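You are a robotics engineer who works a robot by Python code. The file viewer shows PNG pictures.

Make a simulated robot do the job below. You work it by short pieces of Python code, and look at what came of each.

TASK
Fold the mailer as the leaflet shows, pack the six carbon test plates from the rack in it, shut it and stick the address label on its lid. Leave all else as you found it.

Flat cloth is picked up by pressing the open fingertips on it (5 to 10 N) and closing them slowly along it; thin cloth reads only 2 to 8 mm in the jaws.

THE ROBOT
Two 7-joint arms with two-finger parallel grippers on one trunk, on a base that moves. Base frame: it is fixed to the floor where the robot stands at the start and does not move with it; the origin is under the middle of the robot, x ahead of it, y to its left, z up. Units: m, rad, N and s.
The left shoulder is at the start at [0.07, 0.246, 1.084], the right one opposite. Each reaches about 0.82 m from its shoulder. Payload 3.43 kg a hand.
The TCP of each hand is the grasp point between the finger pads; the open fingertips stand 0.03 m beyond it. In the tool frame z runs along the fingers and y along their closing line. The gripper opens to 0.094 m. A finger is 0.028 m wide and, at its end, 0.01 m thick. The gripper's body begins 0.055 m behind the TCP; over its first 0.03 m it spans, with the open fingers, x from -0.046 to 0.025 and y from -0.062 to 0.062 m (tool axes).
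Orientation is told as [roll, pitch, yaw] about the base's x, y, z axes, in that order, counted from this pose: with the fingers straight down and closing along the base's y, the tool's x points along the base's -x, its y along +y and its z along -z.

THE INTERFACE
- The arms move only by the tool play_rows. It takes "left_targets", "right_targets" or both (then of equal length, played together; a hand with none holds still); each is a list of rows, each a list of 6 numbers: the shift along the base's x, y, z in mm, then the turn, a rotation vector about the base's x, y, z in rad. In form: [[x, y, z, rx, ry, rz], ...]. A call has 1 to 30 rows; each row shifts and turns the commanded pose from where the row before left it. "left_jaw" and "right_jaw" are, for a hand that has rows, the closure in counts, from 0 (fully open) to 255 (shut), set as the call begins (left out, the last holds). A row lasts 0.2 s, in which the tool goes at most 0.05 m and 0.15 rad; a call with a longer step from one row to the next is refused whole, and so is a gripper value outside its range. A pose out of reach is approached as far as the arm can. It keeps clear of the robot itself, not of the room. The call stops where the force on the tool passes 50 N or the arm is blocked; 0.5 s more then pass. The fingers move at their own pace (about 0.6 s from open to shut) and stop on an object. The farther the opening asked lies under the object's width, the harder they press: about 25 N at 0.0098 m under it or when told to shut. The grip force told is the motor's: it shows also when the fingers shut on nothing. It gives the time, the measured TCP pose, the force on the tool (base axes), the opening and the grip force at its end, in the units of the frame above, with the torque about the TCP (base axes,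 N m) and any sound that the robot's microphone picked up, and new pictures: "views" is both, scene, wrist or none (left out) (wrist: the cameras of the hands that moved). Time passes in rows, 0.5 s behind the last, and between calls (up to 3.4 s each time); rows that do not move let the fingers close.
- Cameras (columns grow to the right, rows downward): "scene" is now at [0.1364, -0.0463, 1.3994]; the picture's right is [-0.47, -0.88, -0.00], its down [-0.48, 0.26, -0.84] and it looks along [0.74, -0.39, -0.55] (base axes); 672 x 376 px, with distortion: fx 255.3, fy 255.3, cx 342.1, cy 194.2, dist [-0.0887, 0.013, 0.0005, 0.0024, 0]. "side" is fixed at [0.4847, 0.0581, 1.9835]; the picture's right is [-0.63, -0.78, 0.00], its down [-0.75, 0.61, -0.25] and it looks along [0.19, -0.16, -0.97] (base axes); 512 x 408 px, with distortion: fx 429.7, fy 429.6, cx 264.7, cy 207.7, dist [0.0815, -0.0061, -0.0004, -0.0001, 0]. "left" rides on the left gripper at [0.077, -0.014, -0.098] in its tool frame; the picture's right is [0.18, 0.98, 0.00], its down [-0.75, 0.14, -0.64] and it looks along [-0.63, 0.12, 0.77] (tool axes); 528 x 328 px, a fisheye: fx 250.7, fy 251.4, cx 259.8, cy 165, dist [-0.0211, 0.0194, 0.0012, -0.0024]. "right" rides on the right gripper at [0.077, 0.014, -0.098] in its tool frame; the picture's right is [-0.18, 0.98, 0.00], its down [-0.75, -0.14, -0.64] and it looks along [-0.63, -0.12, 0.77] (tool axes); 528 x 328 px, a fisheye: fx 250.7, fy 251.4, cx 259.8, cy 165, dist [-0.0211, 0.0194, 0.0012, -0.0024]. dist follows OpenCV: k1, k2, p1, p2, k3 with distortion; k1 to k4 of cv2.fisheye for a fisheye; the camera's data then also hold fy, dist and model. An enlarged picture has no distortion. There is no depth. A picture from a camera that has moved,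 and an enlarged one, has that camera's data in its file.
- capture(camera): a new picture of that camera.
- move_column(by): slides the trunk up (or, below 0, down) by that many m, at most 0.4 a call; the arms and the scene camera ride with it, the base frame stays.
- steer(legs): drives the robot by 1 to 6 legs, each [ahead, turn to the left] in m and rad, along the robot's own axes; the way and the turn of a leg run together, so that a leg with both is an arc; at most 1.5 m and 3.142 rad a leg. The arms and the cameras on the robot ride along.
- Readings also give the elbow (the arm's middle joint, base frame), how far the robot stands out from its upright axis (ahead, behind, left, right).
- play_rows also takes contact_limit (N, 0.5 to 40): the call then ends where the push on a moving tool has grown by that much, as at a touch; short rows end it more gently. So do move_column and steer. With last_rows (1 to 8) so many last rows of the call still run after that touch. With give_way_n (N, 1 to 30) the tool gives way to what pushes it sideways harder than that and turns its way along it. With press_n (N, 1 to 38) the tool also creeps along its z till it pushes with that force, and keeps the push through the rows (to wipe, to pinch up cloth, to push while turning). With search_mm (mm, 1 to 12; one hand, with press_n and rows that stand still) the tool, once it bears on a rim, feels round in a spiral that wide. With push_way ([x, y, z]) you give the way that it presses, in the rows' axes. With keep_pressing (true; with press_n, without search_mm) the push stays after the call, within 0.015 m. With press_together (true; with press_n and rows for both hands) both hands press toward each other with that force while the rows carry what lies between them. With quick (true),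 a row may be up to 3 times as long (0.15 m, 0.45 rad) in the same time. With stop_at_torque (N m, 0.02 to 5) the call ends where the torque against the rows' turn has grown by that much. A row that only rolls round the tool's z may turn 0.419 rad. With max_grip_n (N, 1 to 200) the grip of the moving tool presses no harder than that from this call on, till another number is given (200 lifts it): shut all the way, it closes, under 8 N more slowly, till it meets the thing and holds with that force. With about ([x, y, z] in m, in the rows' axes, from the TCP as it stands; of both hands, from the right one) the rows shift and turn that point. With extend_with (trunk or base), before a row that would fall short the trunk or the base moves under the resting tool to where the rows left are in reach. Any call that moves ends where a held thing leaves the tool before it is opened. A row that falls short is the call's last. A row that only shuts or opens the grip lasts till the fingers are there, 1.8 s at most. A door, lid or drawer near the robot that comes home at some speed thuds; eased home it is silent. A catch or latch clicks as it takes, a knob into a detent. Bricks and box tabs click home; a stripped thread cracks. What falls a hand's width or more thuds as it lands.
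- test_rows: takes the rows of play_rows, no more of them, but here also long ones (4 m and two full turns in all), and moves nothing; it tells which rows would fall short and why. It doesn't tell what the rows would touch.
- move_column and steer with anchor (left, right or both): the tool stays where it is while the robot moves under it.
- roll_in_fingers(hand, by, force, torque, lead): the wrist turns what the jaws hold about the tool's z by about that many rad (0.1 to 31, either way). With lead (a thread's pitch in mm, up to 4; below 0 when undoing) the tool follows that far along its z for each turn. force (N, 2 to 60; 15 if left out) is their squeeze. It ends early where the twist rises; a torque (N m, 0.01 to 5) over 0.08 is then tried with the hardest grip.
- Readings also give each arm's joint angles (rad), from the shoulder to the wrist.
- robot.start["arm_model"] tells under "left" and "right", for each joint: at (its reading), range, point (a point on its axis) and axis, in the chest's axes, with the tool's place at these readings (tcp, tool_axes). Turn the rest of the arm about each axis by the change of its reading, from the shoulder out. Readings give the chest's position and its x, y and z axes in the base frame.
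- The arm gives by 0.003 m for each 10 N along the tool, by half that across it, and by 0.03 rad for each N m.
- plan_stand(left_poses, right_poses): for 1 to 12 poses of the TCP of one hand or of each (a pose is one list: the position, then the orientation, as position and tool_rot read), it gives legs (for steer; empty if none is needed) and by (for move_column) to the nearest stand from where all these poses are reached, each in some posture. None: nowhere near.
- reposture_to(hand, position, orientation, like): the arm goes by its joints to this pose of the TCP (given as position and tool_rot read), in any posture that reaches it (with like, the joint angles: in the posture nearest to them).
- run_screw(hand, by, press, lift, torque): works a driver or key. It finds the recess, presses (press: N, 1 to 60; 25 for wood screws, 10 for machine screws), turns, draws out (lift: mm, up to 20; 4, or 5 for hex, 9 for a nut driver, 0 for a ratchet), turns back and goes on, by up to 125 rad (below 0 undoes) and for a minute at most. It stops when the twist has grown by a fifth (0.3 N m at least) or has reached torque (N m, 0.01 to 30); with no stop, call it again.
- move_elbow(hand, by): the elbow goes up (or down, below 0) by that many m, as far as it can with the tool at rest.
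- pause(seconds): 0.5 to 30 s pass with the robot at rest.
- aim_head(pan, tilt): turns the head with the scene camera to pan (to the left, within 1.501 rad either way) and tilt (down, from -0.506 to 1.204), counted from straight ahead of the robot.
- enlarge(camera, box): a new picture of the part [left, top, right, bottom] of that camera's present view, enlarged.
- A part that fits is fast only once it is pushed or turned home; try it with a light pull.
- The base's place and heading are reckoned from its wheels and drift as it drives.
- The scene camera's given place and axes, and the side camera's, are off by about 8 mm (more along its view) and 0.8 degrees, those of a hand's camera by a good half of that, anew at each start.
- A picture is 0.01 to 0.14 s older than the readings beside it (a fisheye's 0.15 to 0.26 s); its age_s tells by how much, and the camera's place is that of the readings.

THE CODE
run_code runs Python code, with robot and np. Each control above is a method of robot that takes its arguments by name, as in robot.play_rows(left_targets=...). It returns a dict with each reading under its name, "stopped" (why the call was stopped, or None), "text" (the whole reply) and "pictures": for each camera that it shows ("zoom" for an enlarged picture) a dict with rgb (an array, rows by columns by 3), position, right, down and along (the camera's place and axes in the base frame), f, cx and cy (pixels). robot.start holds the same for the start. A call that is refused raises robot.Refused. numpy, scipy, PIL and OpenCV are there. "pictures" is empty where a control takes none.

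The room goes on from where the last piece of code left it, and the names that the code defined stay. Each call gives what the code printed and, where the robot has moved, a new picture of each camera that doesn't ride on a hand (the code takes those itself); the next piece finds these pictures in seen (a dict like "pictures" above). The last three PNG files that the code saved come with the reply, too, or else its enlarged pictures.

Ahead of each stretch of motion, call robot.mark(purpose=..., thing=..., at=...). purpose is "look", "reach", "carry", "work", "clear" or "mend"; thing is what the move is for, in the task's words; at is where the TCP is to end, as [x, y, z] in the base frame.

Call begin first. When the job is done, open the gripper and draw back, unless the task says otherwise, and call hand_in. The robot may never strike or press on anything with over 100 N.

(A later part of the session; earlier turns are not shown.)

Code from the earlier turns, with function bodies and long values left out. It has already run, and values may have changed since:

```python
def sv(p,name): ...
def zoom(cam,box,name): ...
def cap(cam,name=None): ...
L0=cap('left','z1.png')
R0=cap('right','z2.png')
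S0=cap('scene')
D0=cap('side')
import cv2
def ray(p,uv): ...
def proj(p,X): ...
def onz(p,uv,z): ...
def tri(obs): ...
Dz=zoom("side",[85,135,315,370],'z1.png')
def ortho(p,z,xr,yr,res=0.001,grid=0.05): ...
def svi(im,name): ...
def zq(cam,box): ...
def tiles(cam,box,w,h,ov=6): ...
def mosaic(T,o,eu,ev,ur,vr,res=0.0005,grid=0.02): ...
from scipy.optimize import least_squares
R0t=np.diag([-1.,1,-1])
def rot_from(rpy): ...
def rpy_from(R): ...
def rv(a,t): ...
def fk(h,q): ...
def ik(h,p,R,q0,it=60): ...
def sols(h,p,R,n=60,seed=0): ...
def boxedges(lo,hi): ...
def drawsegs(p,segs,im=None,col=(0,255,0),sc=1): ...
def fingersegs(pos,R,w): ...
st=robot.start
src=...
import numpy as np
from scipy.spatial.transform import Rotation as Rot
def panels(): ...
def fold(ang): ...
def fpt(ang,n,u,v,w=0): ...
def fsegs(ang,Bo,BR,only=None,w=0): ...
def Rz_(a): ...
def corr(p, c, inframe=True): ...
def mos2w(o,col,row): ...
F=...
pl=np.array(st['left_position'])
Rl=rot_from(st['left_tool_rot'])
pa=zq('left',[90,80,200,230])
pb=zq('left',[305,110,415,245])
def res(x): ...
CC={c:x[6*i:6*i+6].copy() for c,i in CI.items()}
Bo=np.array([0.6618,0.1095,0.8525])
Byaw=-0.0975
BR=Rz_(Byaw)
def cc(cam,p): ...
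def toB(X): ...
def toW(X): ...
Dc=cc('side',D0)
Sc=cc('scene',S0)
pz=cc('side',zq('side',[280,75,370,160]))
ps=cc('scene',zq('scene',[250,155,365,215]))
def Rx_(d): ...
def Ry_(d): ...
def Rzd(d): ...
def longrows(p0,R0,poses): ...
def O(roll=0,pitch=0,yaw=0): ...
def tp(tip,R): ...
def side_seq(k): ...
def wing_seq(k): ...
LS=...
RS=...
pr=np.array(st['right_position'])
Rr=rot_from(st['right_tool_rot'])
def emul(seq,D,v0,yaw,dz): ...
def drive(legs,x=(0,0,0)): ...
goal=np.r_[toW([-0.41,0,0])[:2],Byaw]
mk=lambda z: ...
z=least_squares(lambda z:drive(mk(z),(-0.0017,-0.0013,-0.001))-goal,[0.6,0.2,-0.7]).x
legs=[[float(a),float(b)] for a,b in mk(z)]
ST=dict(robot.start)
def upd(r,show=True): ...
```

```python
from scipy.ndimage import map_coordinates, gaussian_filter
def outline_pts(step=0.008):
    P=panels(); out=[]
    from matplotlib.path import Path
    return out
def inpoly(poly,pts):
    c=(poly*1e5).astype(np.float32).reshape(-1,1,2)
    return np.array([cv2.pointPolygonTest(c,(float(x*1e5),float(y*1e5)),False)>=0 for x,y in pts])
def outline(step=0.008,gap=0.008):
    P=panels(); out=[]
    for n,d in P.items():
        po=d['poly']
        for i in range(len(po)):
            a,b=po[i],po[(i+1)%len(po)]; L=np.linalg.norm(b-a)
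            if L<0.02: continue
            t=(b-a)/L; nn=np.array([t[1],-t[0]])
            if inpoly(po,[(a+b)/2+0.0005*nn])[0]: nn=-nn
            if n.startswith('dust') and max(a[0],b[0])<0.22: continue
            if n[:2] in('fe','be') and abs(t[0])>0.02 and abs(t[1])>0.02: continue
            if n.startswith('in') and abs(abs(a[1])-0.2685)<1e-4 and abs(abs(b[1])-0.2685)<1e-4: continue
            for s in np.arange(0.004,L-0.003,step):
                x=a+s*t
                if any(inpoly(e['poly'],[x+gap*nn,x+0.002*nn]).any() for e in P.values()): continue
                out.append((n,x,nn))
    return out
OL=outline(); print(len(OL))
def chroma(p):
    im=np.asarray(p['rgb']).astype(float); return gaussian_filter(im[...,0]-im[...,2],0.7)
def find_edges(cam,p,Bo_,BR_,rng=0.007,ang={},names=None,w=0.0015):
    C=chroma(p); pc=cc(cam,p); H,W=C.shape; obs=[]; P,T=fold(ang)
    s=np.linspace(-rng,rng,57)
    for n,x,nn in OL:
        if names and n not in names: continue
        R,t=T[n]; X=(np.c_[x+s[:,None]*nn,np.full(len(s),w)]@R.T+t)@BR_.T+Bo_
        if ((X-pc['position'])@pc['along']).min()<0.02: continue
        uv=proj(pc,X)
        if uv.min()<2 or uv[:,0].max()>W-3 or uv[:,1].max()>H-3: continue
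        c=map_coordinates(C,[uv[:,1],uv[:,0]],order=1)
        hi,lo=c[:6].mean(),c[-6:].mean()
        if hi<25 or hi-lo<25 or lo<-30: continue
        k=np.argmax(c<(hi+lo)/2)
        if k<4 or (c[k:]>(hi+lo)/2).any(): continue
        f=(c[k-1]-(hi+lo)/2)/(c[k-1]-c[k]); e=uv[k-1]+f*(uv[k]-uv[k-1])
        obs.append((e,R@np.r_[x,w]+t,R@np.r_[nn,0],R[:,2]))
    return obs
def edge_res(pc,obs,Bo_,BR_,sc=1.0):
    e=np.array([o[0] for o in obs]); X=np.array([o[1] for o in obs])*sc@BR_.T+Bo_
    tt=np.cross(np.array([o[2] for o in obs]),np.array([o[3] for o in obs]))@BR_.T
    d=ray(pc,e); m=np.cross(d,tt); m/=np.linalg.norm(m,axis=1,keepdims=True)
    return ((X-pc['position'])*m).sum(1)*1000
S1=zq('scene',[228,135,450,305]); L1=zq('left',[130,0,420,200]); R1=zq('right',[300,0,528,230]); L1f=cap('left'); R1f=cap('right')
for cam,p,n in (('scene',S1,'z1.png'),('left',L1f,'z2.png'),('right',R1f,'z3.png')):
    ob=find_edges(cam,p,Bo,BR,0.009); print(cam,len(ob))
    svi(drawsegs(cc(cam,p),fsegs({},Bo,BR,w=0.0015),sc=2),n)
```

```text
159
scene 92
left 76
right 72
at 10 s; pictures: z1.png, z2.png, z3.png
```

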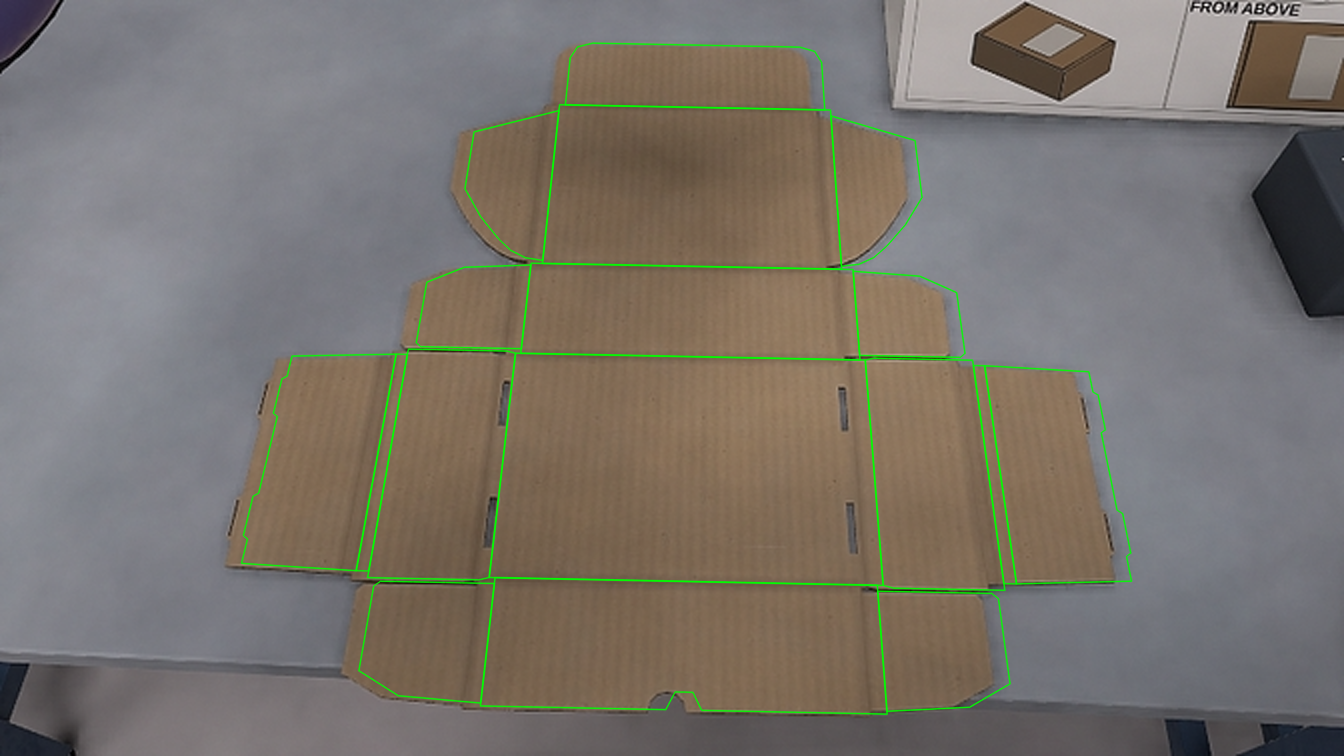

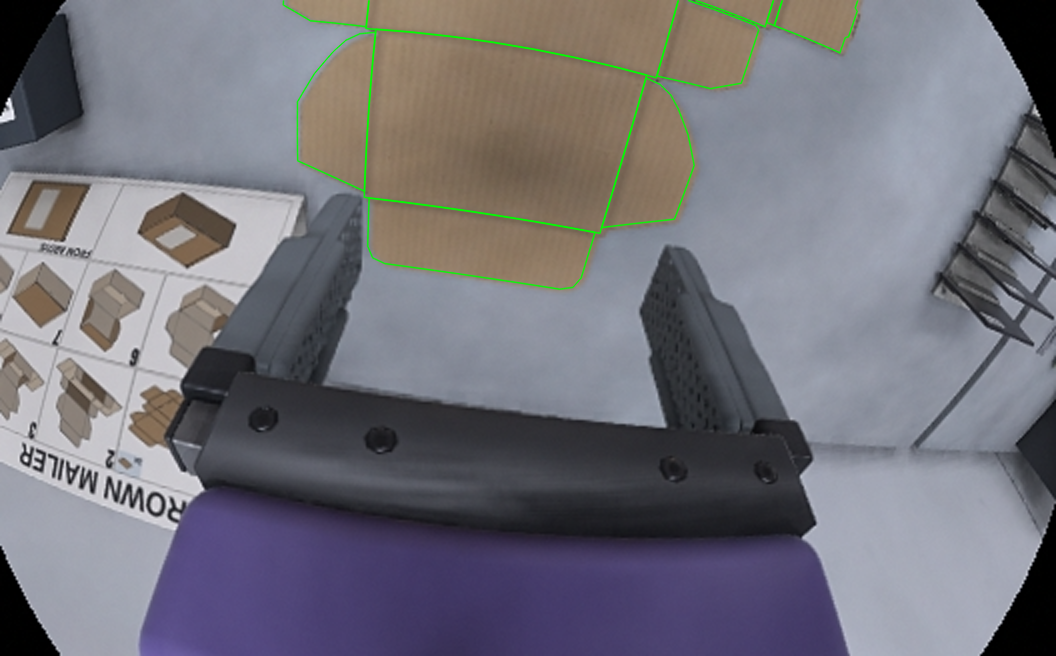

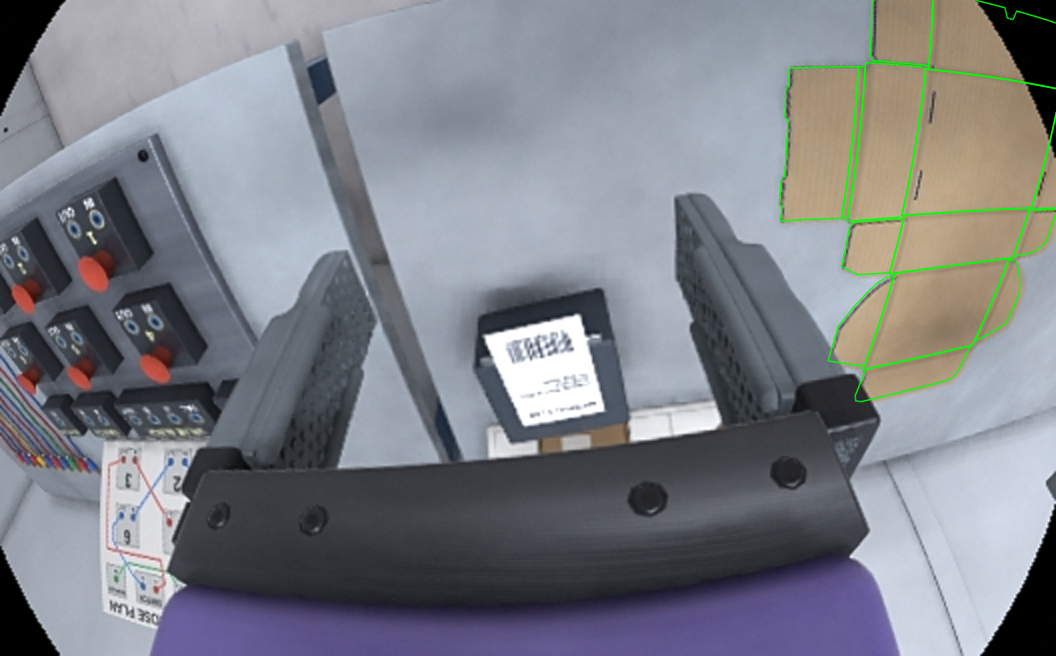

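```python
def pose(h): return np.array(ST[h+'_position']),rot_from(ST[h+'_tool_rot'])
def gridimg(p,sc=1,step=50):
    im=np.ascontiguousarray(np.asarray(p['rgb']).astype(np.uint8))
    if sc!=1: im=cv2.resize(im,None,fx=sc,fy=sc,interpolation=cv2.INTER_CUBIC)
    return im
ra=zq('right',[140,110,210,180]); rb=zq('right',[315,85,385,155])
sa=zq('scene',[295,85,385,136]); sb=zq('scene',[548,190,638,241])
svi(np.hstack([gridimg(ra),gridimg(rb)]),'z1.png')
a=drawsegs(cc('scene',sa),fingersegs(*pose('left'),0.094)); b=drawsegs(cc('scene',sb),fingersegs(*pose('right'),0.094))
svi(np.vstack([gridimg(sa,1.5),gridimg(sb,1.5)]),'z2.png'); svi(np.vstack([a,b]),'z3.png')
print(ra['rgb'].shape,sa['rgb'].shape)
```

```text
(528, 528, 3) (378, 672, 3)
at 10 s; pictures: z1.png, z2.png, z3.png
```

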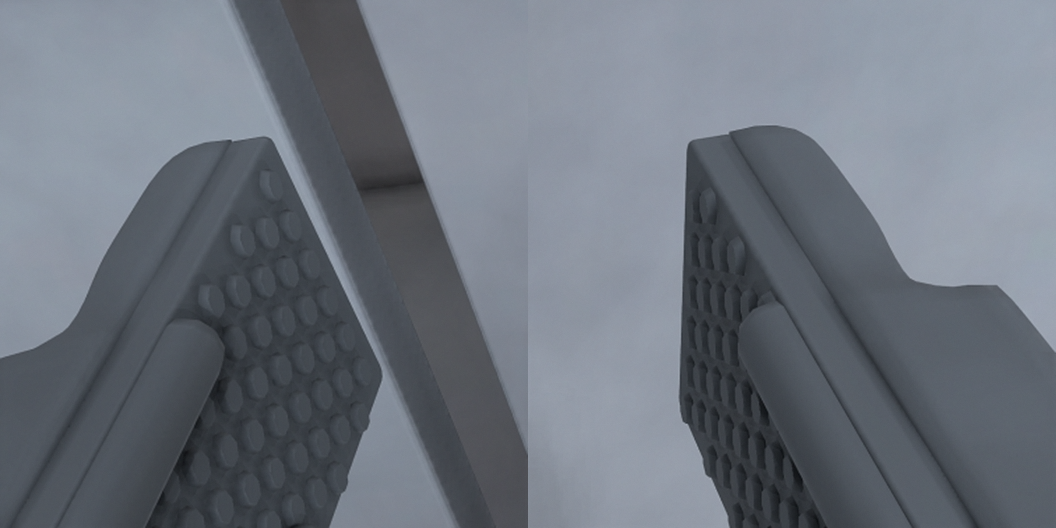

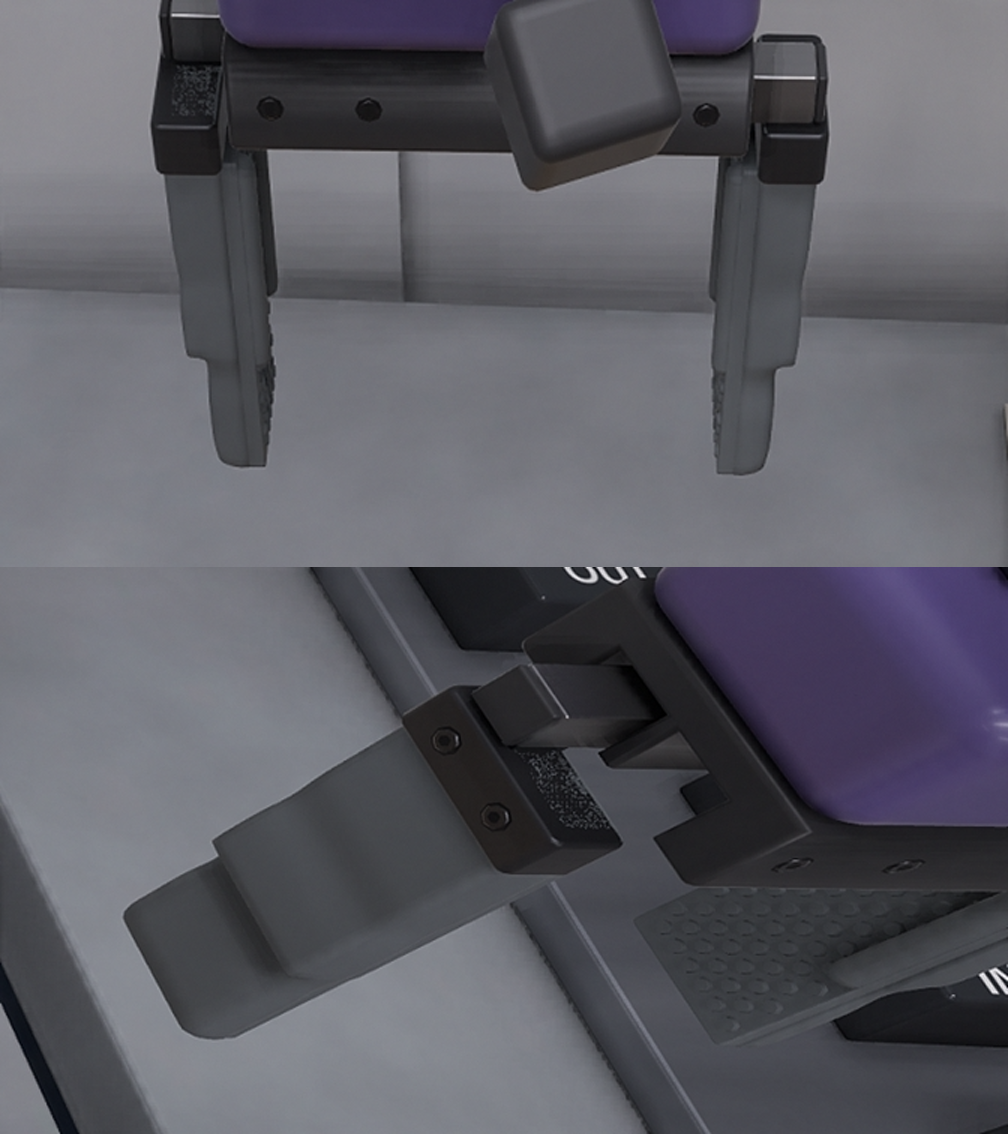

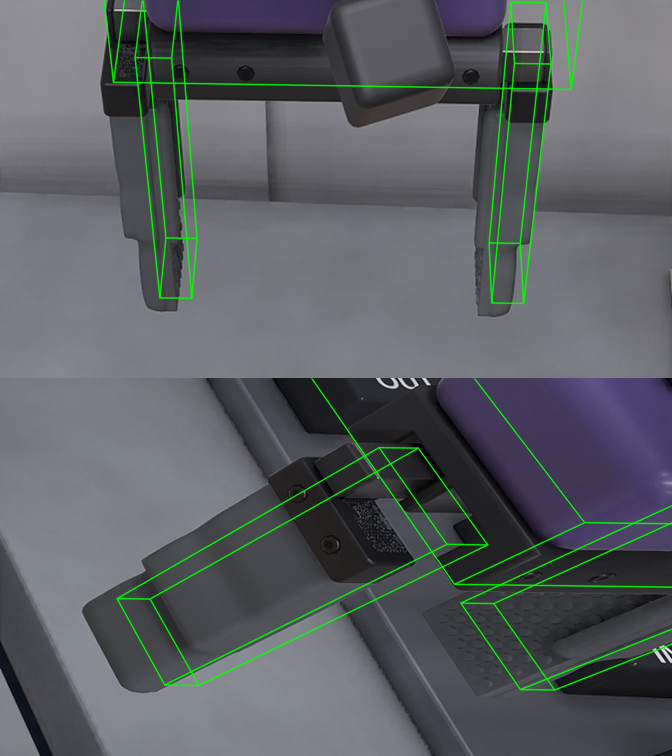

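```python
pL,RL=pose('left'); pR,RR=pose('right')
hw=0.0475; fx_=0.0135
TIPS=[('right',ra,(270,135),pR+RR@[fx_,-hw,0.03],5),('right',ra,(384,380),pR+RR@[-fx_,-hw,0.03],5),
('right',rb,(688-528,139),pR+RR@[fx_,hw,0.03],5),('right',rb,(680-528,407),pR+RR@[-fx_,hw,0.03],5),
('scene',sa,np.array((266,467))/1.5,pL+RL@[fx_,hw,0.03],2),('scene',sa,np.array((717,473))/1.5,pL+RL@[fx_,-hw,0.03],2),
('scene',sb,np.array((632,920-567))/1.5,pR+RR@[-fx_,-hw,0.03],4),('scene',sb,np.array((716,1047-567))/1.5,pR+RR@[fx_,-hw,0.03],4)]
for p,uv,t in ((pa,(667,163),(fx_,-hw,0.03)),(pa,(672,347),(-fx_,-hw,0.03)),(pb,(209,109),(fx_,hw,0.03)),(pb,(131,290),(-fx_,hw,0.03))):
    TIPS.append(('left',p,np.array(uv)/1.6,pl+Rl@np.array(t),3))
Bo0=Bo.copy(); BR0=BR.copy()
EO=[('left',L0,find_edges('left',L0,Bo0,BR0,0.006),0),('side',Dz,find_edges('side',Dz,Bo0,BR0,0.006),0),('right',R0,find_edges('right',R0,Bo0,BR0,0.012),0),
    ('scene',S1,find_edges('scene',S1,Bo+[0,0.009,0],BR,0.007),1),('left',L1f,find_edges('left',L1f,Bo,BR,0.007),1),('right',R1f,find_edges('right',R1f,Bo,BR,0.009),1)]
print([len(e[2]) for e in EO])
CI={'side':0,'scene':1,'left':2,'right':3}
def res2(x,parts=False):
    r=[]; c=lambda cam:x[6*CI[cam]:6*CI[cam]+6]
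    for cam,p,uv,X,sg in TIPS: r.append((proj(corr(p,c(cam)),X)[0]-uv)/sg)
    for cam,p,ob,k in EO:
        if not ob: continue
        b=np.r_[x[24:26]+k*x[29:31],x[26]]
        r.append(edge_res(corr(p,c(cam)),ob,b,Rz_(x[27]+k*x[31]),x[28])/2.0)
    for i,s in enumerate((1,1,0.6,0.6)): r.append(x[6*i:6*i+6]/(s*np.array([.005,.005,.009,.009,.009,.009])))
    r.append(x[29:32]/[0.005,0.005,0.01])
    return r if parts else np.concatenate(r)
x0=np.zeros(32); x0[24:29]=[*Bo,Byaw,1]
s=least_squares(res2,x0,loss='soft_l1',x_scale=0.01); x=s.x
print(x[:24].reshape(4,6)); print(x[24:]); print(np.sqrt(np.diag(np.linalg.inv(s.jac.T@s.jac)))[24:])
print([round(float(np.sqrt((q**2).mean())),2) for q in res2(x,True)])
```

```text
[99, 138, 110, 157, 76, 72]
[[ 0.0005  0.0016 -0.0045 -0.0042  0.0002 -0.0012]
 [ 0.006  -0.0051  0.0063 -0.0162  0.0083 -0.0153]
 [ 0.0029  0.0017 -0.0075 -0.0034  0.0034  0.0063]
 [ 0.0002 -0.003   0.0057 -0.005   0.0024  0.0007]]
[ 0.6628  0.1104  0.8503 -0.0988  1.011   0.0007  0.0025  0.0051]
[0.0011 0.0011 0.001  0.0024 0.0021 0.0006 0.0007 0.002 ]
[0.74, 0.7, 0.38, 0.96, 1.15, 0.54, 0.3, 0.21, 0.6, 0.67, 0.33, 0.21, 0.19, 0.13, 0.48, 0.16, 0.24, 0.55, 0.31, 1.29, 0.95, 0.73, 0.42]
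at 10 s; pictures: none, as the robot has not moved
```

```python
CC={c:x[6*i:6*i+6].copy() for c,i in CI.items()}
Bo=np.r_[x[24:26]+x[29:31],x[26]]; Byaw=x[27]+x[31]; BR=Rz_(Byaw); SC=x[28]
from scipy.interpolate import PchipInterpolator, CubicSpline
from scipy.spatial.transform import RotationSpline, Slerp
EST={h:pose(h) for h in('left','right')}
def W(pose_): return (toW(pose_[0]),BR@pose_[1])
def Bp(pose_): return (toB(pose_[0]),BR.T@pose_[1])
def dist(a,b,st=0.05,sr=0.15): return max(np.linalg.norm(a[0]-b[0])/st,Rot.from_matrix(b[1]@a[1].T).magnitude()/sr)
def dense(keys,m=400,smooth=True):
    keys=[keys[0]]+[k for a,k in zip(keys,keys[1:]) if dist(a,k)>1e-4]
    if len(keys)==1: return [keys[0]]*2
    s=np.r_[0,np.cumsum([dist(a,b) for a,b in zip(keys,keys[1:])])]; t=np.linspace(0,s[-1],m)
    P=np.array([k[0] for k in keys]); Rs=Rot.from_matrix([k[1] for k in keys])
    if smooth and len(keys)>2: Pd=PchipInterpolator(s,P)(t)
    else: Pd=np.stack([np.interp(t,s,P[:,i]) for i in range(3)],1)
    return list(zip(Pd,Slerp(s,Rs)(np.clip(t,0,s[-1])).as_matrix()))
def sample(keys,n=None,v=0.7,smooth=True,ease=True):
    d=dense(keys,smooth=smooth); s=np.r_[0,np.cumsum([dist(a,b) for a,b in zip(d,d[1:])])]
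    if n is None: n=max(2,int(np.ceil(s[-1]/v+(1.6 if ease else 0))))
    w=np.ones(n)
    if ease and n>=5: w[[0,-1]]=0.45; w[[1,-2]]=0.8
    elif ease and n>=3: w[[0,-1]]=0.6
    c=np.cumsum(w)/w.sum()*s[-1]; out=[]
    for q in c:
        i=min(max(np.searchsorted(s,q),1),len(d)-1); f=0 if s[i]==s[i-1] else min(1,(q-s[i-1])/(s[i]-s[i-1]))
        out.append((d[i-1][0]+f*(d[i][0]-d[i-1][0]),Rot.from_rotvec(f*Rot.from_matrix(d[i][1]@d[i-1][1].T).as_rotvec()).as_matrix()@d[i-1][1]))
    return out
def plan(h,keysB,**k): return sample([EST[h]]+[W(q) for q in keysB],**k)
LOG=[]
def tell(r,hs=('left','right')):
    print('t',r.get('time_s'),'stopped:',r.get('stopped'))
    for h in hs:
        p,R=Bp(pose(h)); print(h,'tip',((p+0.03*R[:,2])*1000).round(1),'rpy',np.degrees(rpy_from(R)).round(1),'F',(np.array(r[h+'_wrist_force'])@BR).round(1),'T',(np.array(r[h+'_torque'])@BR).round(2),'w',r[h+'_width'],'g',r[h+'_grasp_force'],'q',np.round(r[h+'_joint angles'],2),'el',toB(r[h+'_elbow']).round(2))
    known=('time_s','left_','right_','trunk travel','robot x','stands out','chest ','head pan')
    for l in r['text'].split('\n'):
        if not l.startswith(known): print('  >',l)
def play(left=None,right=None,loaded=(),test=False,quiet=False,**kw):
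    P={h:v for h,v in (('left',left),('right',right)) if v is not None}
    n=max(len(v) for v in P.values())
    rows={h+'_targets':longrows(*EST[h],list(v)+[v[-1]]*(n-len(v))) for h,v in P.items()}
    if test:
        print(n,'rows:',robot.test_rows(**rows)['text']); return
    r=robot.play_rows(**rows,**kw); upd(r,False); LOG.append(r['text'])
    for h,v in P.items():
        m=pose(h)
        if r['stopped'] or 'press_n' in kw or 'give_way_n' in kw or 'short' in r['text']: EST[h]=m
        elif h in loaded: EST[h]=v[-1]
        else:
            e=m[0]-v[-1][0]; er=Rot.from_matrix(m[1]@v[-1][1].T).as_rotvec()
            if not quiet: print(h,'err mm',(e@BR*1000).round(1),np.degrees(er@BR).round(2))
            EST[h]=(v[-1][0]+0.5*e,Rot.from_rotvec(0.5*er).as_matrix()@v[-1][1])
    if not quiet: tell(r)
    return r
def mark(purpose,thing,pose_W): robot.mark(purpose=purpose,thing=thing,at=[round(float(v),4) for v in pose_W[0]])
def at(pt,R,tool): return (np.array(pt,float)-R@np.array(tool,float),R)
ZT=-0.0015  # table in the blank's frame
RLh=O(0,-35); Lhover=at((-0.045,0.01,0.0015+0.015),RLh,(0.014,0,0.03))
# right: camera on the left, far finger is the +y one
RRp=Rzd(-12)@Ry_(2.5)@O(0,0,-90); print(RRp)
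Rhover=at((0.300,-0.112,0.045),RRp,(0.014,0.047,0.03))
PL=plan('left',[(np.array([0.03,0.01,0.16]),O(0,-22)),Lhover],n=18)
PR=plan('right',[(np.array([0.15,-0.24,0.19]),O(0,0,-65)),Rhover],n=18)
play(PL,PR,test=True)
for a,b in zip(PL,PR): print(toB(a[0]).round(3),toB(b[0]).round(3))
```

```text
[[ 0.2079  0.9772 -0.0427]
 [ 0.9781 -0.2077  0.0091]
 [ 0.     -0.0436 -0.999 ]]
18 rows: every row is in reach
[0.172 0.005 0.286] [-0.065 -0.472  0.276]
[0.159 0.005 0.277] [-0.046 -0.452  0.273]
[0.143 0.006 0.264] [-0.023 -0.428  0.269]
[0.126 0.007 0.252] [-0.    -0.404  0.263]
[0.111 0.008 0.239] [ 0.022 -0.381  0.256]
[0.095 0.008 0.225] [ 0.044 -0.358  0.247]
[0.08  0.009 0.212] [ 0.065 -0.335  0.238]
[0.066 0.009 0.197] [ 0.086 -0.312  0.227]
[0.051 0.01  0.183] [ 0.106 -0.29   0.216]
[0.037 0.01  0.168] [ 0.126 -0.268  0.205]
[0.024 0.01  0.153] [ 0.145 -0.246  0.193]
[0.01  0.01  0.137] [ 0.164 -0.224  0.18 ]
[-0.002  0.01   0.121] [ 0.182 -0.203  0.165]
[-0.014  0.01   0.105] [ 0.199 -0.182  0.147]
[-0.026  0.01   0.088] [ 0.216 -0.161  0.127]
[-0.037  0.01   0.071] [ 0.233 -0.141  0.105]
[-0.046  0.01   0.057] [ 0.245 -0.125  0.087]
[-0.051  0.01   0.049] [ 0.252 -0.116  0.077]
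at 10 s; pictures: scene, side
```

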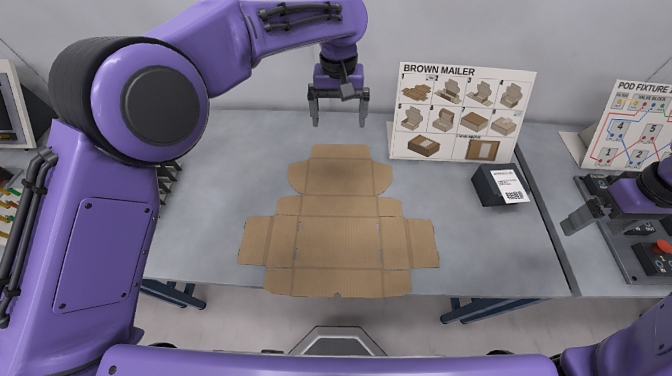

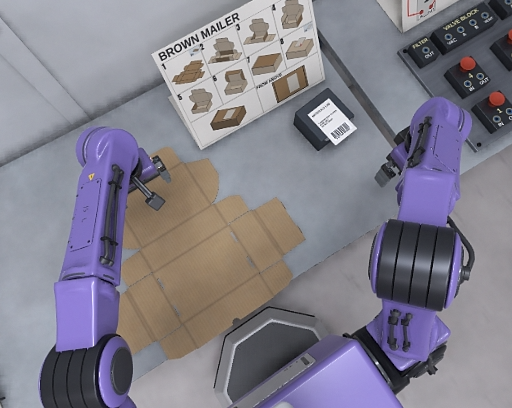

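```python
mark('reach','mailer',PR[-1])
play(PL,PR)
L2=cap('left'); R2=cap('right')
svi(drawsegs(cc('left',L2),fsegs({},Bo,BR*SC,w=0.0015),sc=2),'z1.png')
svi(drawsegs(cc('right',R2),fsegs({},Bo,BR*SC,w=0.0015),sc=2),'z2.png')
```

```text
left err mm [-2.1 -0.5 -2.2] [ 0.    0.05 -0.08]
right err mm [-2.1 -0.1  0.1] [-0.18  0.24  0.05]
t 15.4 stopped: None
left tip [-35.7   9.5  22.3] rpy [ -0.  -35.   -0.1] F [-0.4 -0.4 -0.1] T [-0.03  0.02  0.01] w 0.0941 g 0.0 q [ 1.55  0.21  1.01  2.17 -1.93 -1.75  2.74] el [-0.05  0.28  0.36]
right tip [ 248.9 -116.1   47.2] rpy [  -2.7   -0.2 -101.9] F [-0.4  0.4  0.1] T [ 0.01 -0.02  0.02] w 0.0942 g 0.1 q [ 1.65 -0.24 -0.12  0.48  0.58 -1.43  2.36] el [-0.06 -0.18  0.37]
  > left joints allow a turn about the tool's z of: [4.887, -1.396]
  > right joints allow a turn about the tool's z of: [0.698, -5.585]
at 15 s; pictures: scene, side, z1.png, z2.png
```

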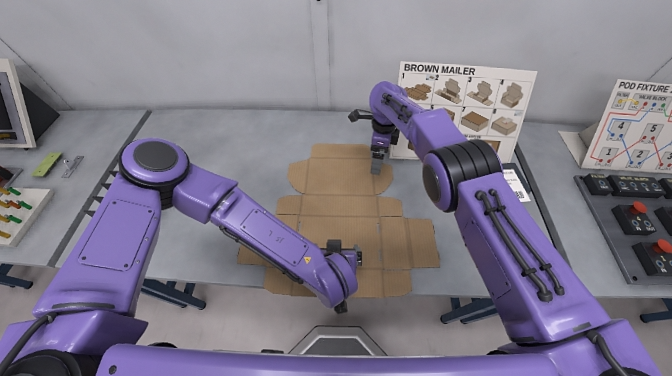

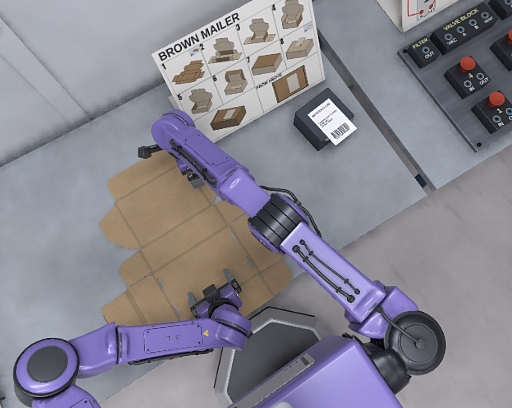

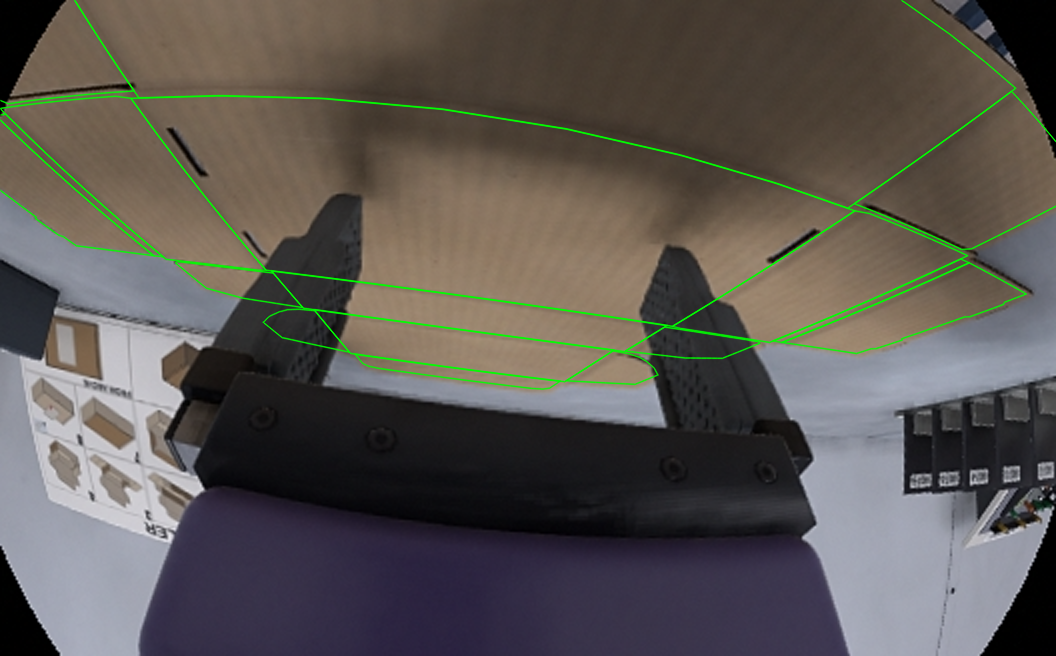

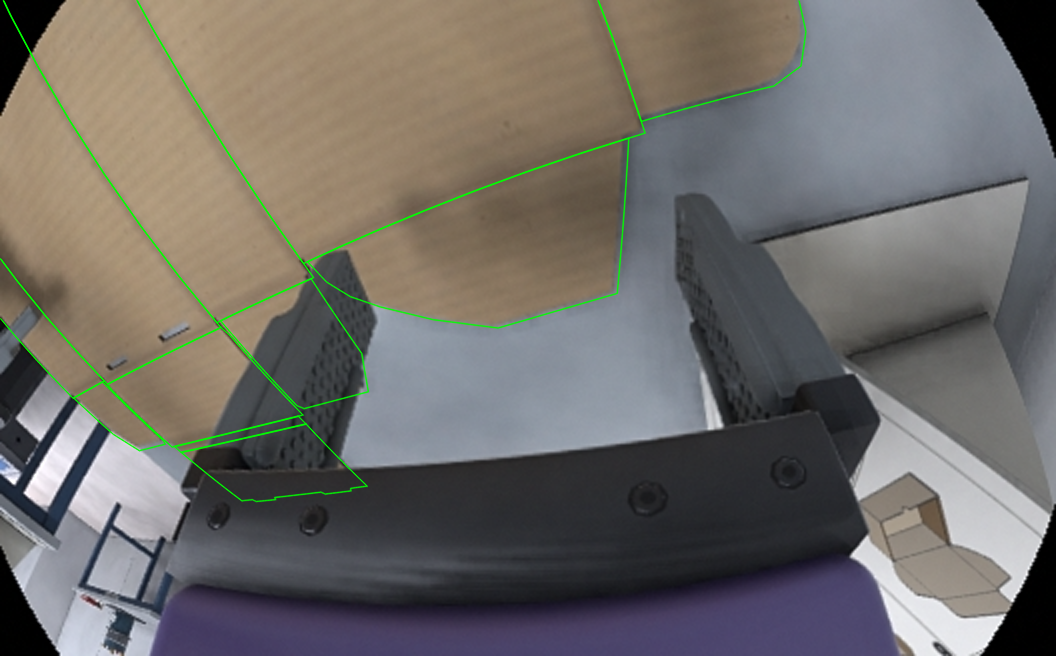

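```python
def shift(h,d): return (EST[h][0]+BR@np.array(d,float),EST[h][1])
tgt=shift('left',(0,0,-0.006))
mark('work','mailer',shift('left',(0,0,-0.013)))
r=play(left=sample([EST['left'],tgt],n=2)+[tgt]*8,press_n=14,push_way=[0,0,-1],keep_pressing=True)
p,R=pose('left'); print('contact z',(p+R@[0.014,0,0.03])[2])
```

```text
t 17.5 stopped: None
left tip [-35.3   8.6  10.6] rpy [  0.1 -35.8   0. ] F [ 1.9  2.7 15.5] T [ 0.06 -0.1   0.02] w 0.0935 g 0.1 q [ 1.53  0.19  0.98  2.14 -1.97 -1.74  2.75] el [-0.05  0.28  0.35]
right tip [ 248.6 -116.    47.6] rpy [  -2.5   -0.2 -101.6] F [0.  1.  0.9] T [-0.02  0.01  0.  ] w 0.0942 g 0.1 q [ 1.65 -0.24 -0.12  0.48  0.58 -1.43  2.36] el [-0.06 -0.18  0.37]
  > left joints allow a turn about the tool's z of: [4.014, -1.396]
contact z 0.8526797932514479
at 18 s; pictures: scene, side
```

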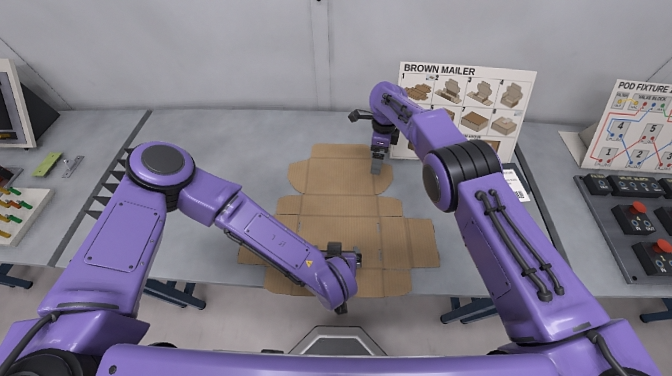

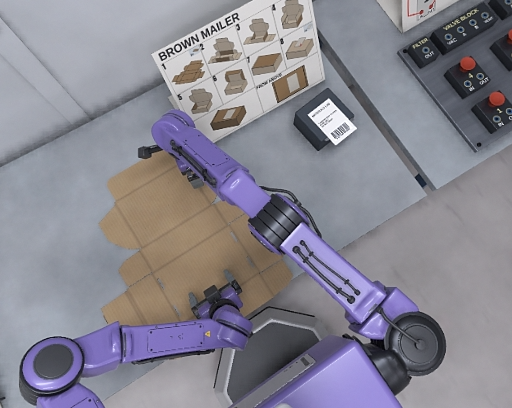

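```python
EO2=EO+[('left',L2,find_edges('left',L2,Bo,BR,0.006,names=['inL','inR','outL','outR']),1),('right',R2,find_edges('right',R2,Bo,BR,0.006,names=['dustR','tuck']),1)]
EO=EO2
def res3(x): return np.r_[res2(x),(x[26]-0.8514)/0.0002]
s=least_squares(res3,x,loss='soft_l1',x_scale=0.01); x=s.x
print(x[:24].reshape(4,6)); print(x[24:]); print([round(float(np.sqrt((q**2).mean())),2) for q in res2(x,True)])
CC={c:x[6*i:6*i+6].copy() for c,i in CI.items()}
Bo=np.r_[x[24:26]+x[29:31],x[26]]; Byaw=x[27]+x[31]; BR=Rz_(Byaw); SC=x[28]
Rq=[cc('right',zq('right',[220,20,400,200]))]
im=mosaic(Rq,Bo+[0,0,0.0015],BR[:,0],BR[:,1],(0.23,0.33),(-0.18,-0.07),res=0.000125,grid=0.01); svi(im,'z1.png')
```

```text
[[ 0.0007  0.0021 -0.0056 -0.0046 -0.0003 -0.0035]
 [ 0.0081 -0.0046  0.005  -0.0162  0.0047 -0.0163]
 [ 0.0023  0.0022 -0.0083 -0.0019  0.0076  0.0054]
 [ 0.0001 -0.0026  0.0053 -0.0048  0.0043 -0.0005]]
[ 0.6615  0.1114  0.8512 -0.0965  1.0108  0.0008  0.0021  0.005 ]
[0.31, 1.18, 0.86, 1.42, 1.26, 0.69, 0.35, 0.18, 0.36, 0.79, 0.12, 0.26, 0.19, 0.13, 0.5, 0.13, 0.23, 0.56, 0.38, 0.3, 0.41, 1.33, 1.05, 0.72, 0.39]
at 18 s; pictures: z1.png
```

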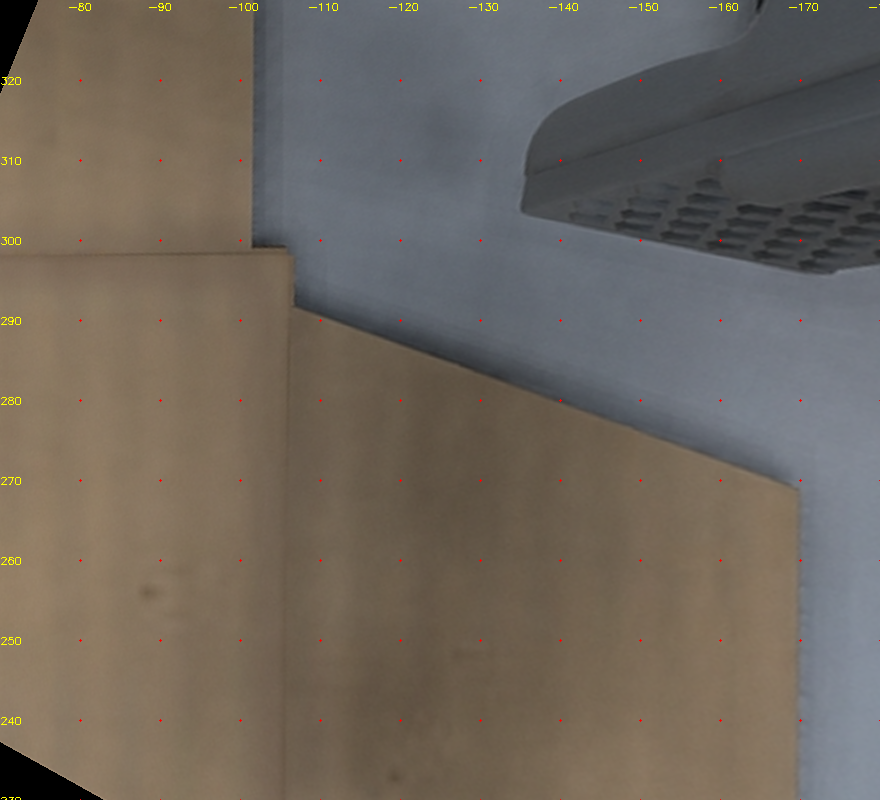

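```python
src2=src.replace("np.array(poly,float)/1000","np.array(poly,float)*1.011/1000").replace("np.array([p[0],p[1],0.])/1000","np.array([p[0],p[1],0.])*1.011/1000")
exec(src2); open('blank.py','w').write(src2); OL=outline()
Bo[2]=0.8514
CRN=(0.0135,0.047,0.03)
def ptool(h,t,est=False):
    p,R=Bp(EST[h] if est else pose(h)); return p+R@np.array(t)
k1=at((0.2955,-0.112,0.004),RRp,CRN); k2=at((0.2955,-0.112,-0.004),RRp,CRN)
mark('reach','mailer lid',W(k2))
play(right=plan('right',[k1],n=4))
print(ptool('right',CRN)*1000)
r=play(right=plan('right',[k2],n=14,ease=False),contact_limit=2)
print(ptool('right',CRN)*1000)
```

```text
right err mm [-0.3  0.5  0.3] [-0.22  0.07  0.27]
t 19.0 stopped: None
left tip [-34.1   8.1   9.5] rpy [  0.1 -35.8  -0.1] F [ 1.8  2.7 14.7] T [ 0.03 -0.17  0.1 ] w 0.0935 g 0.1 q [ 1.53  0.19  0.98  2.14 -1.97 -1.74  2.75] el [-0.05  0.28  0.35]
right tip [ 246.5 -115.1    6.3] rpy [  -2.5   -0.2 -101.7] F [ 0.1 -0.4  0.4] T [-0.01 -0.02  0.01] w 0.0942 g 0.0 q [ 1.5  -0.23 -0.14  0.33  0.56 -1.44  2.38] el [-0.06 -0.18  0.33]
  > right joints allow a turn about the tool's z of: [0.698, -5.411]
[ 295.1781 -111.4435    4.208 ]
t 21.8 stopped: stopped in row 11 (right hand): the force on the tool changed by as much as was asked; the commanded pose now lies on the row's line, as far along as the tool got
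left tip [-34.1   8.1   9.5] rpy [  0.1 -35.8  -0.1] F [ 1.8  1.9 14. ] T [ 0.03 -0.14  0.  ] w 0.0935 g 0.1 q [ 1.53  0.19  0.98  2.14 -1.97 -1.74  2.75] el [-0.05  0.28  0.35]
right tip [ 245.5 -114.1    1.1] rpy [  -2.6    0.2 -101.8] F [-1.2 -0.  -0.5] T [ 0.02 -0.03  0.  ] w 0.0942 g 0.1 q [ 1.49 -0.23 -0.14  0.32  0.56 -1.43  2.37] el [-0.06 -0.18  0.33]
  > right joints allow a turn about the tool's z of: [0.698, -5.411]
  > stopped in row 11 (right hand): the force on the tool changed by as much as was asked; the commanded pose now lies on the row's line, as far along as the tool got
[ 294.2218 -110.4981   -0.9433]
at 22 s; pictures: scene, side
```

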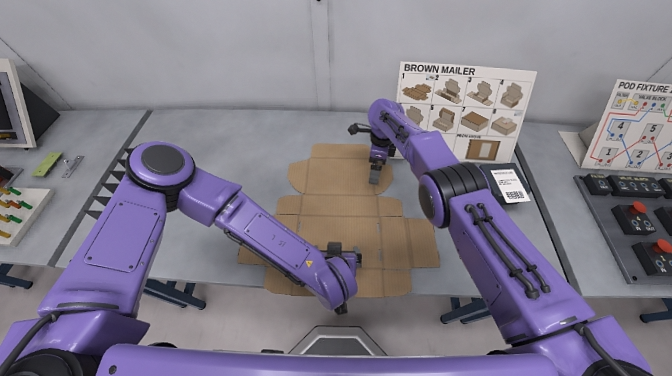

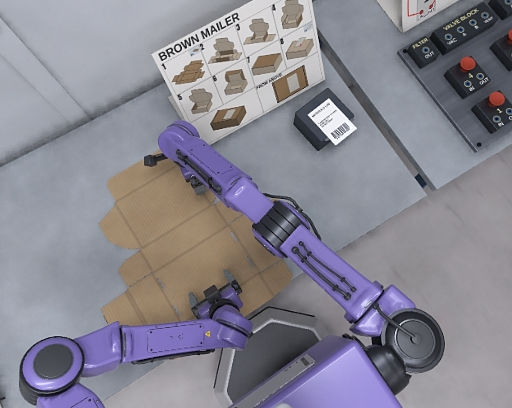

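```python
p=zq('right',[290,60,400,170]); sv(p,'z1.png')
im=mosaic([cc('right',p)],Bo+[0,0,0.0015],BR[:,0],BR[:,1],(0.265,0.315),(-0.15,-0.095),res=0.0001,grid=0.005); svi(im,'z2.png')
print(LOG[-1])
```

```text
time_s: 21.8
left_position: [0.6116, 0.1262, 0.8852]
left_tool_rot: [0.002, -0.625, -0.093]
left_wrist_force: [2.0, 1.7, 14.0]
left_still pressing with: 14
left_torque: [0.02, -0.14, 0.0]
left_width: 0.0935
left_grasp_force: 0.1
left_joint angles: [1.529, 0.19, 0.979, 2.14, -1.974, -1.737, 2.754]
left_elbow: [0.6369, 0.3976, 1.1995]
right_position: [0.8976, -0.0231, 0.8825]
right_tool_rot: [-0.045, 0.003, -1.869]
right_wrist_force: [-1.2, 0.1, -0.5]
right_torque: [0.02, -0.03, 0.0]
right_width: 0.0942
right_grasp_force: 0.1
right_joint angles: [1.487, -0.229, -0.136, 0.325, 0.559, -1.429, 2.368]
right_elbow: [0.5865, -0.0609, 1.1776]
right joints allow a turn about the tool's z of: [0.698, -5.411]
trunk travel left (down, up): [-0.81, 0.03]
robot x, y, heading: [0.2546, 0.1532, -0.085]
stands out: [0.721, 0.272, 0.353, 0.311]
chest position: [0.257, 0.1549, 1.2299]
chest axes: [[0.9959, -0.0908, 0.0006], [0.0908, 0.9959, -0.0003], [-0.0006, 0.0004, 1.0]]
head pan, tilt: [0.002, 0.977]
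stopped in row 11 (right hand): the force on the tool changed by as much as was asked; the commanded pose now lies on the row's line, as far along as the tool got
at 22 s; pictures: z1.png, z2.png
```

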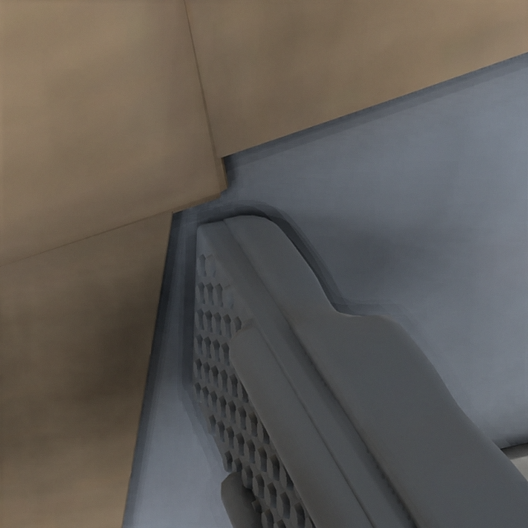

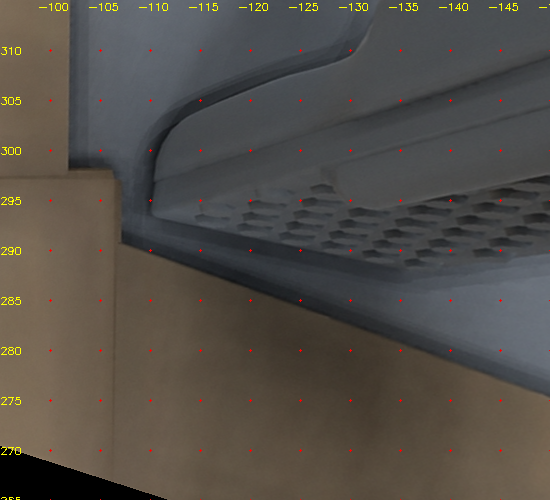

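```python
mark('work','mailer lid',shift('right',(-0.004,0.0006,0)))
tgt=shift('right',(-0.002,0.0003,-0.0002))
pw=BR@np.array([-0.985,0.15,-0.05])
r=play(right=[tgt]*8,press_n=4.5,push_way=[float(v) for v in pw])
print(ptool('right',CRN)*1000)
p=zq('right',[290,60,400,170]); sv(p,'z1.png')
```

```text
t 23.6 stopped: None
left tip [-34.2   8.    9.4] rpy [  0.  -35.7  -0.1] F [ 1.9  3.7 14.1] T [ 0.02 -0.14  0.03] w 0.0935 g 0.0 q [ 1.53  0.19  0.98  2.14 -1.97 -1.74  2.75] el [-0.05  0.28  0.35]
right tip [ 241.  -114.9    1.1] rpy [  -2.2    0.3 -102. ] F [ 2.5 -0.7  0.4] T [-0.02 -0.05 -0.06] w 0.0942 g 0.0 q [ 1.57 -0.25 -0.14  0.48  0.55 -1.34  2.32] el [-0.05 -0.18  0.35]
  > right joints allow a turn about the tool's z of: [0.698, -5.585]
[ 289.7929 -111.3681   -0.6282]
at 24 s; pictures: scene, side, z1.png
```

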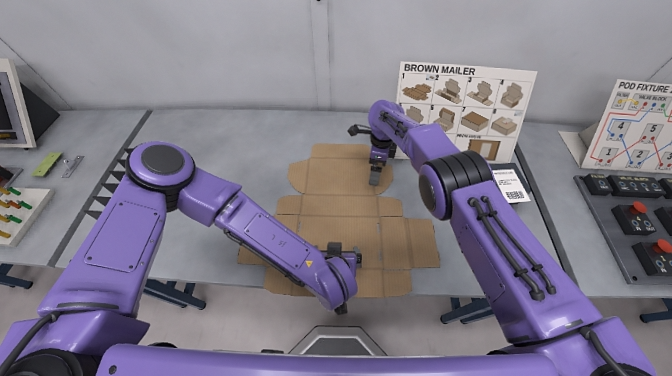

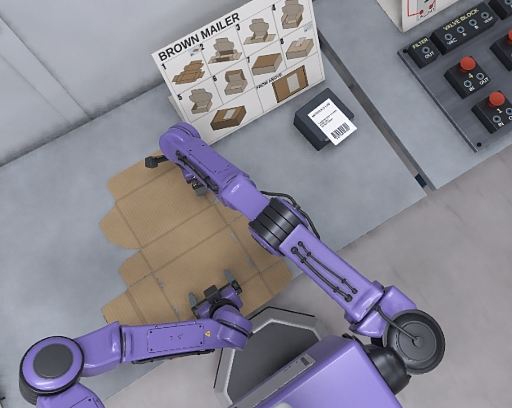

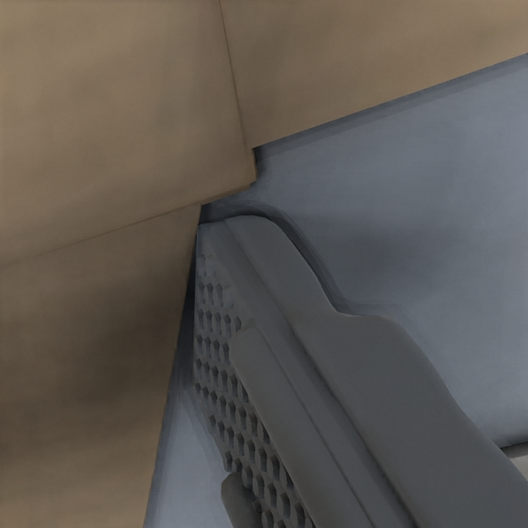

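```python
c0=ptool('right',CRN,True); Rn=Bp(EST['right'])[1]
def lidarc(h): return np.array([-(0.141-np.sqrt(0.141**2-h*h)),0,h])
hs=[0.0005,0.0015,0.003,0.005,0.008,0.011,0.014,0.017,0.019,0.020]
P=[W(at(c0+lidarc(h),Rn,CRN)) for h in hs]
mark('work','mailer lid',P[-1])
pw=BR@np.array([-1,0.0,0])
r=play(right=P,press_n=4.5,push_way=[float(v) for v in pw])
print(ptool('right',CRN)*1000)
p=zq('right',[290,60,400,170]); sv(p,'z1.png')
cap('right','z2.png'); sv(zq('left',[100,110,260,220]),'z3.png')
```

```text
t 26.0 stopped: None
left tip [-34.6   8.    9.5] rpy [  0.  -35.5  -0.3] F [ 0.1  2.2 15.4] T [ 0.05 -0.11 -0.01] w 0.0935 g 0.1 q [ 1.53  0.19  0.98  2.14 -1.97 -1.74  2.75] el [-0.05  0.28  0.35]
right tip [ 239.7 -115.1   20.2] rpy [  -2.2    0.3 -102.1] F [ 3.5 -0.7 -0.6] T [-0.04 -0.07 -0.05] w 0.0942 g 0.1 q [ 1.67 -0.26 -0.13  0.61  0.56 -1.3   2.3 ] el [-0.06 -0.17  0.38]
  > right joints allow a turn about the tool's z of: [0.698, -5.585]
[ 288.4438 -111.7765   18.504 ]
at 26 s; pictures: scene, side, z1.png, z2.png, z3.png
```

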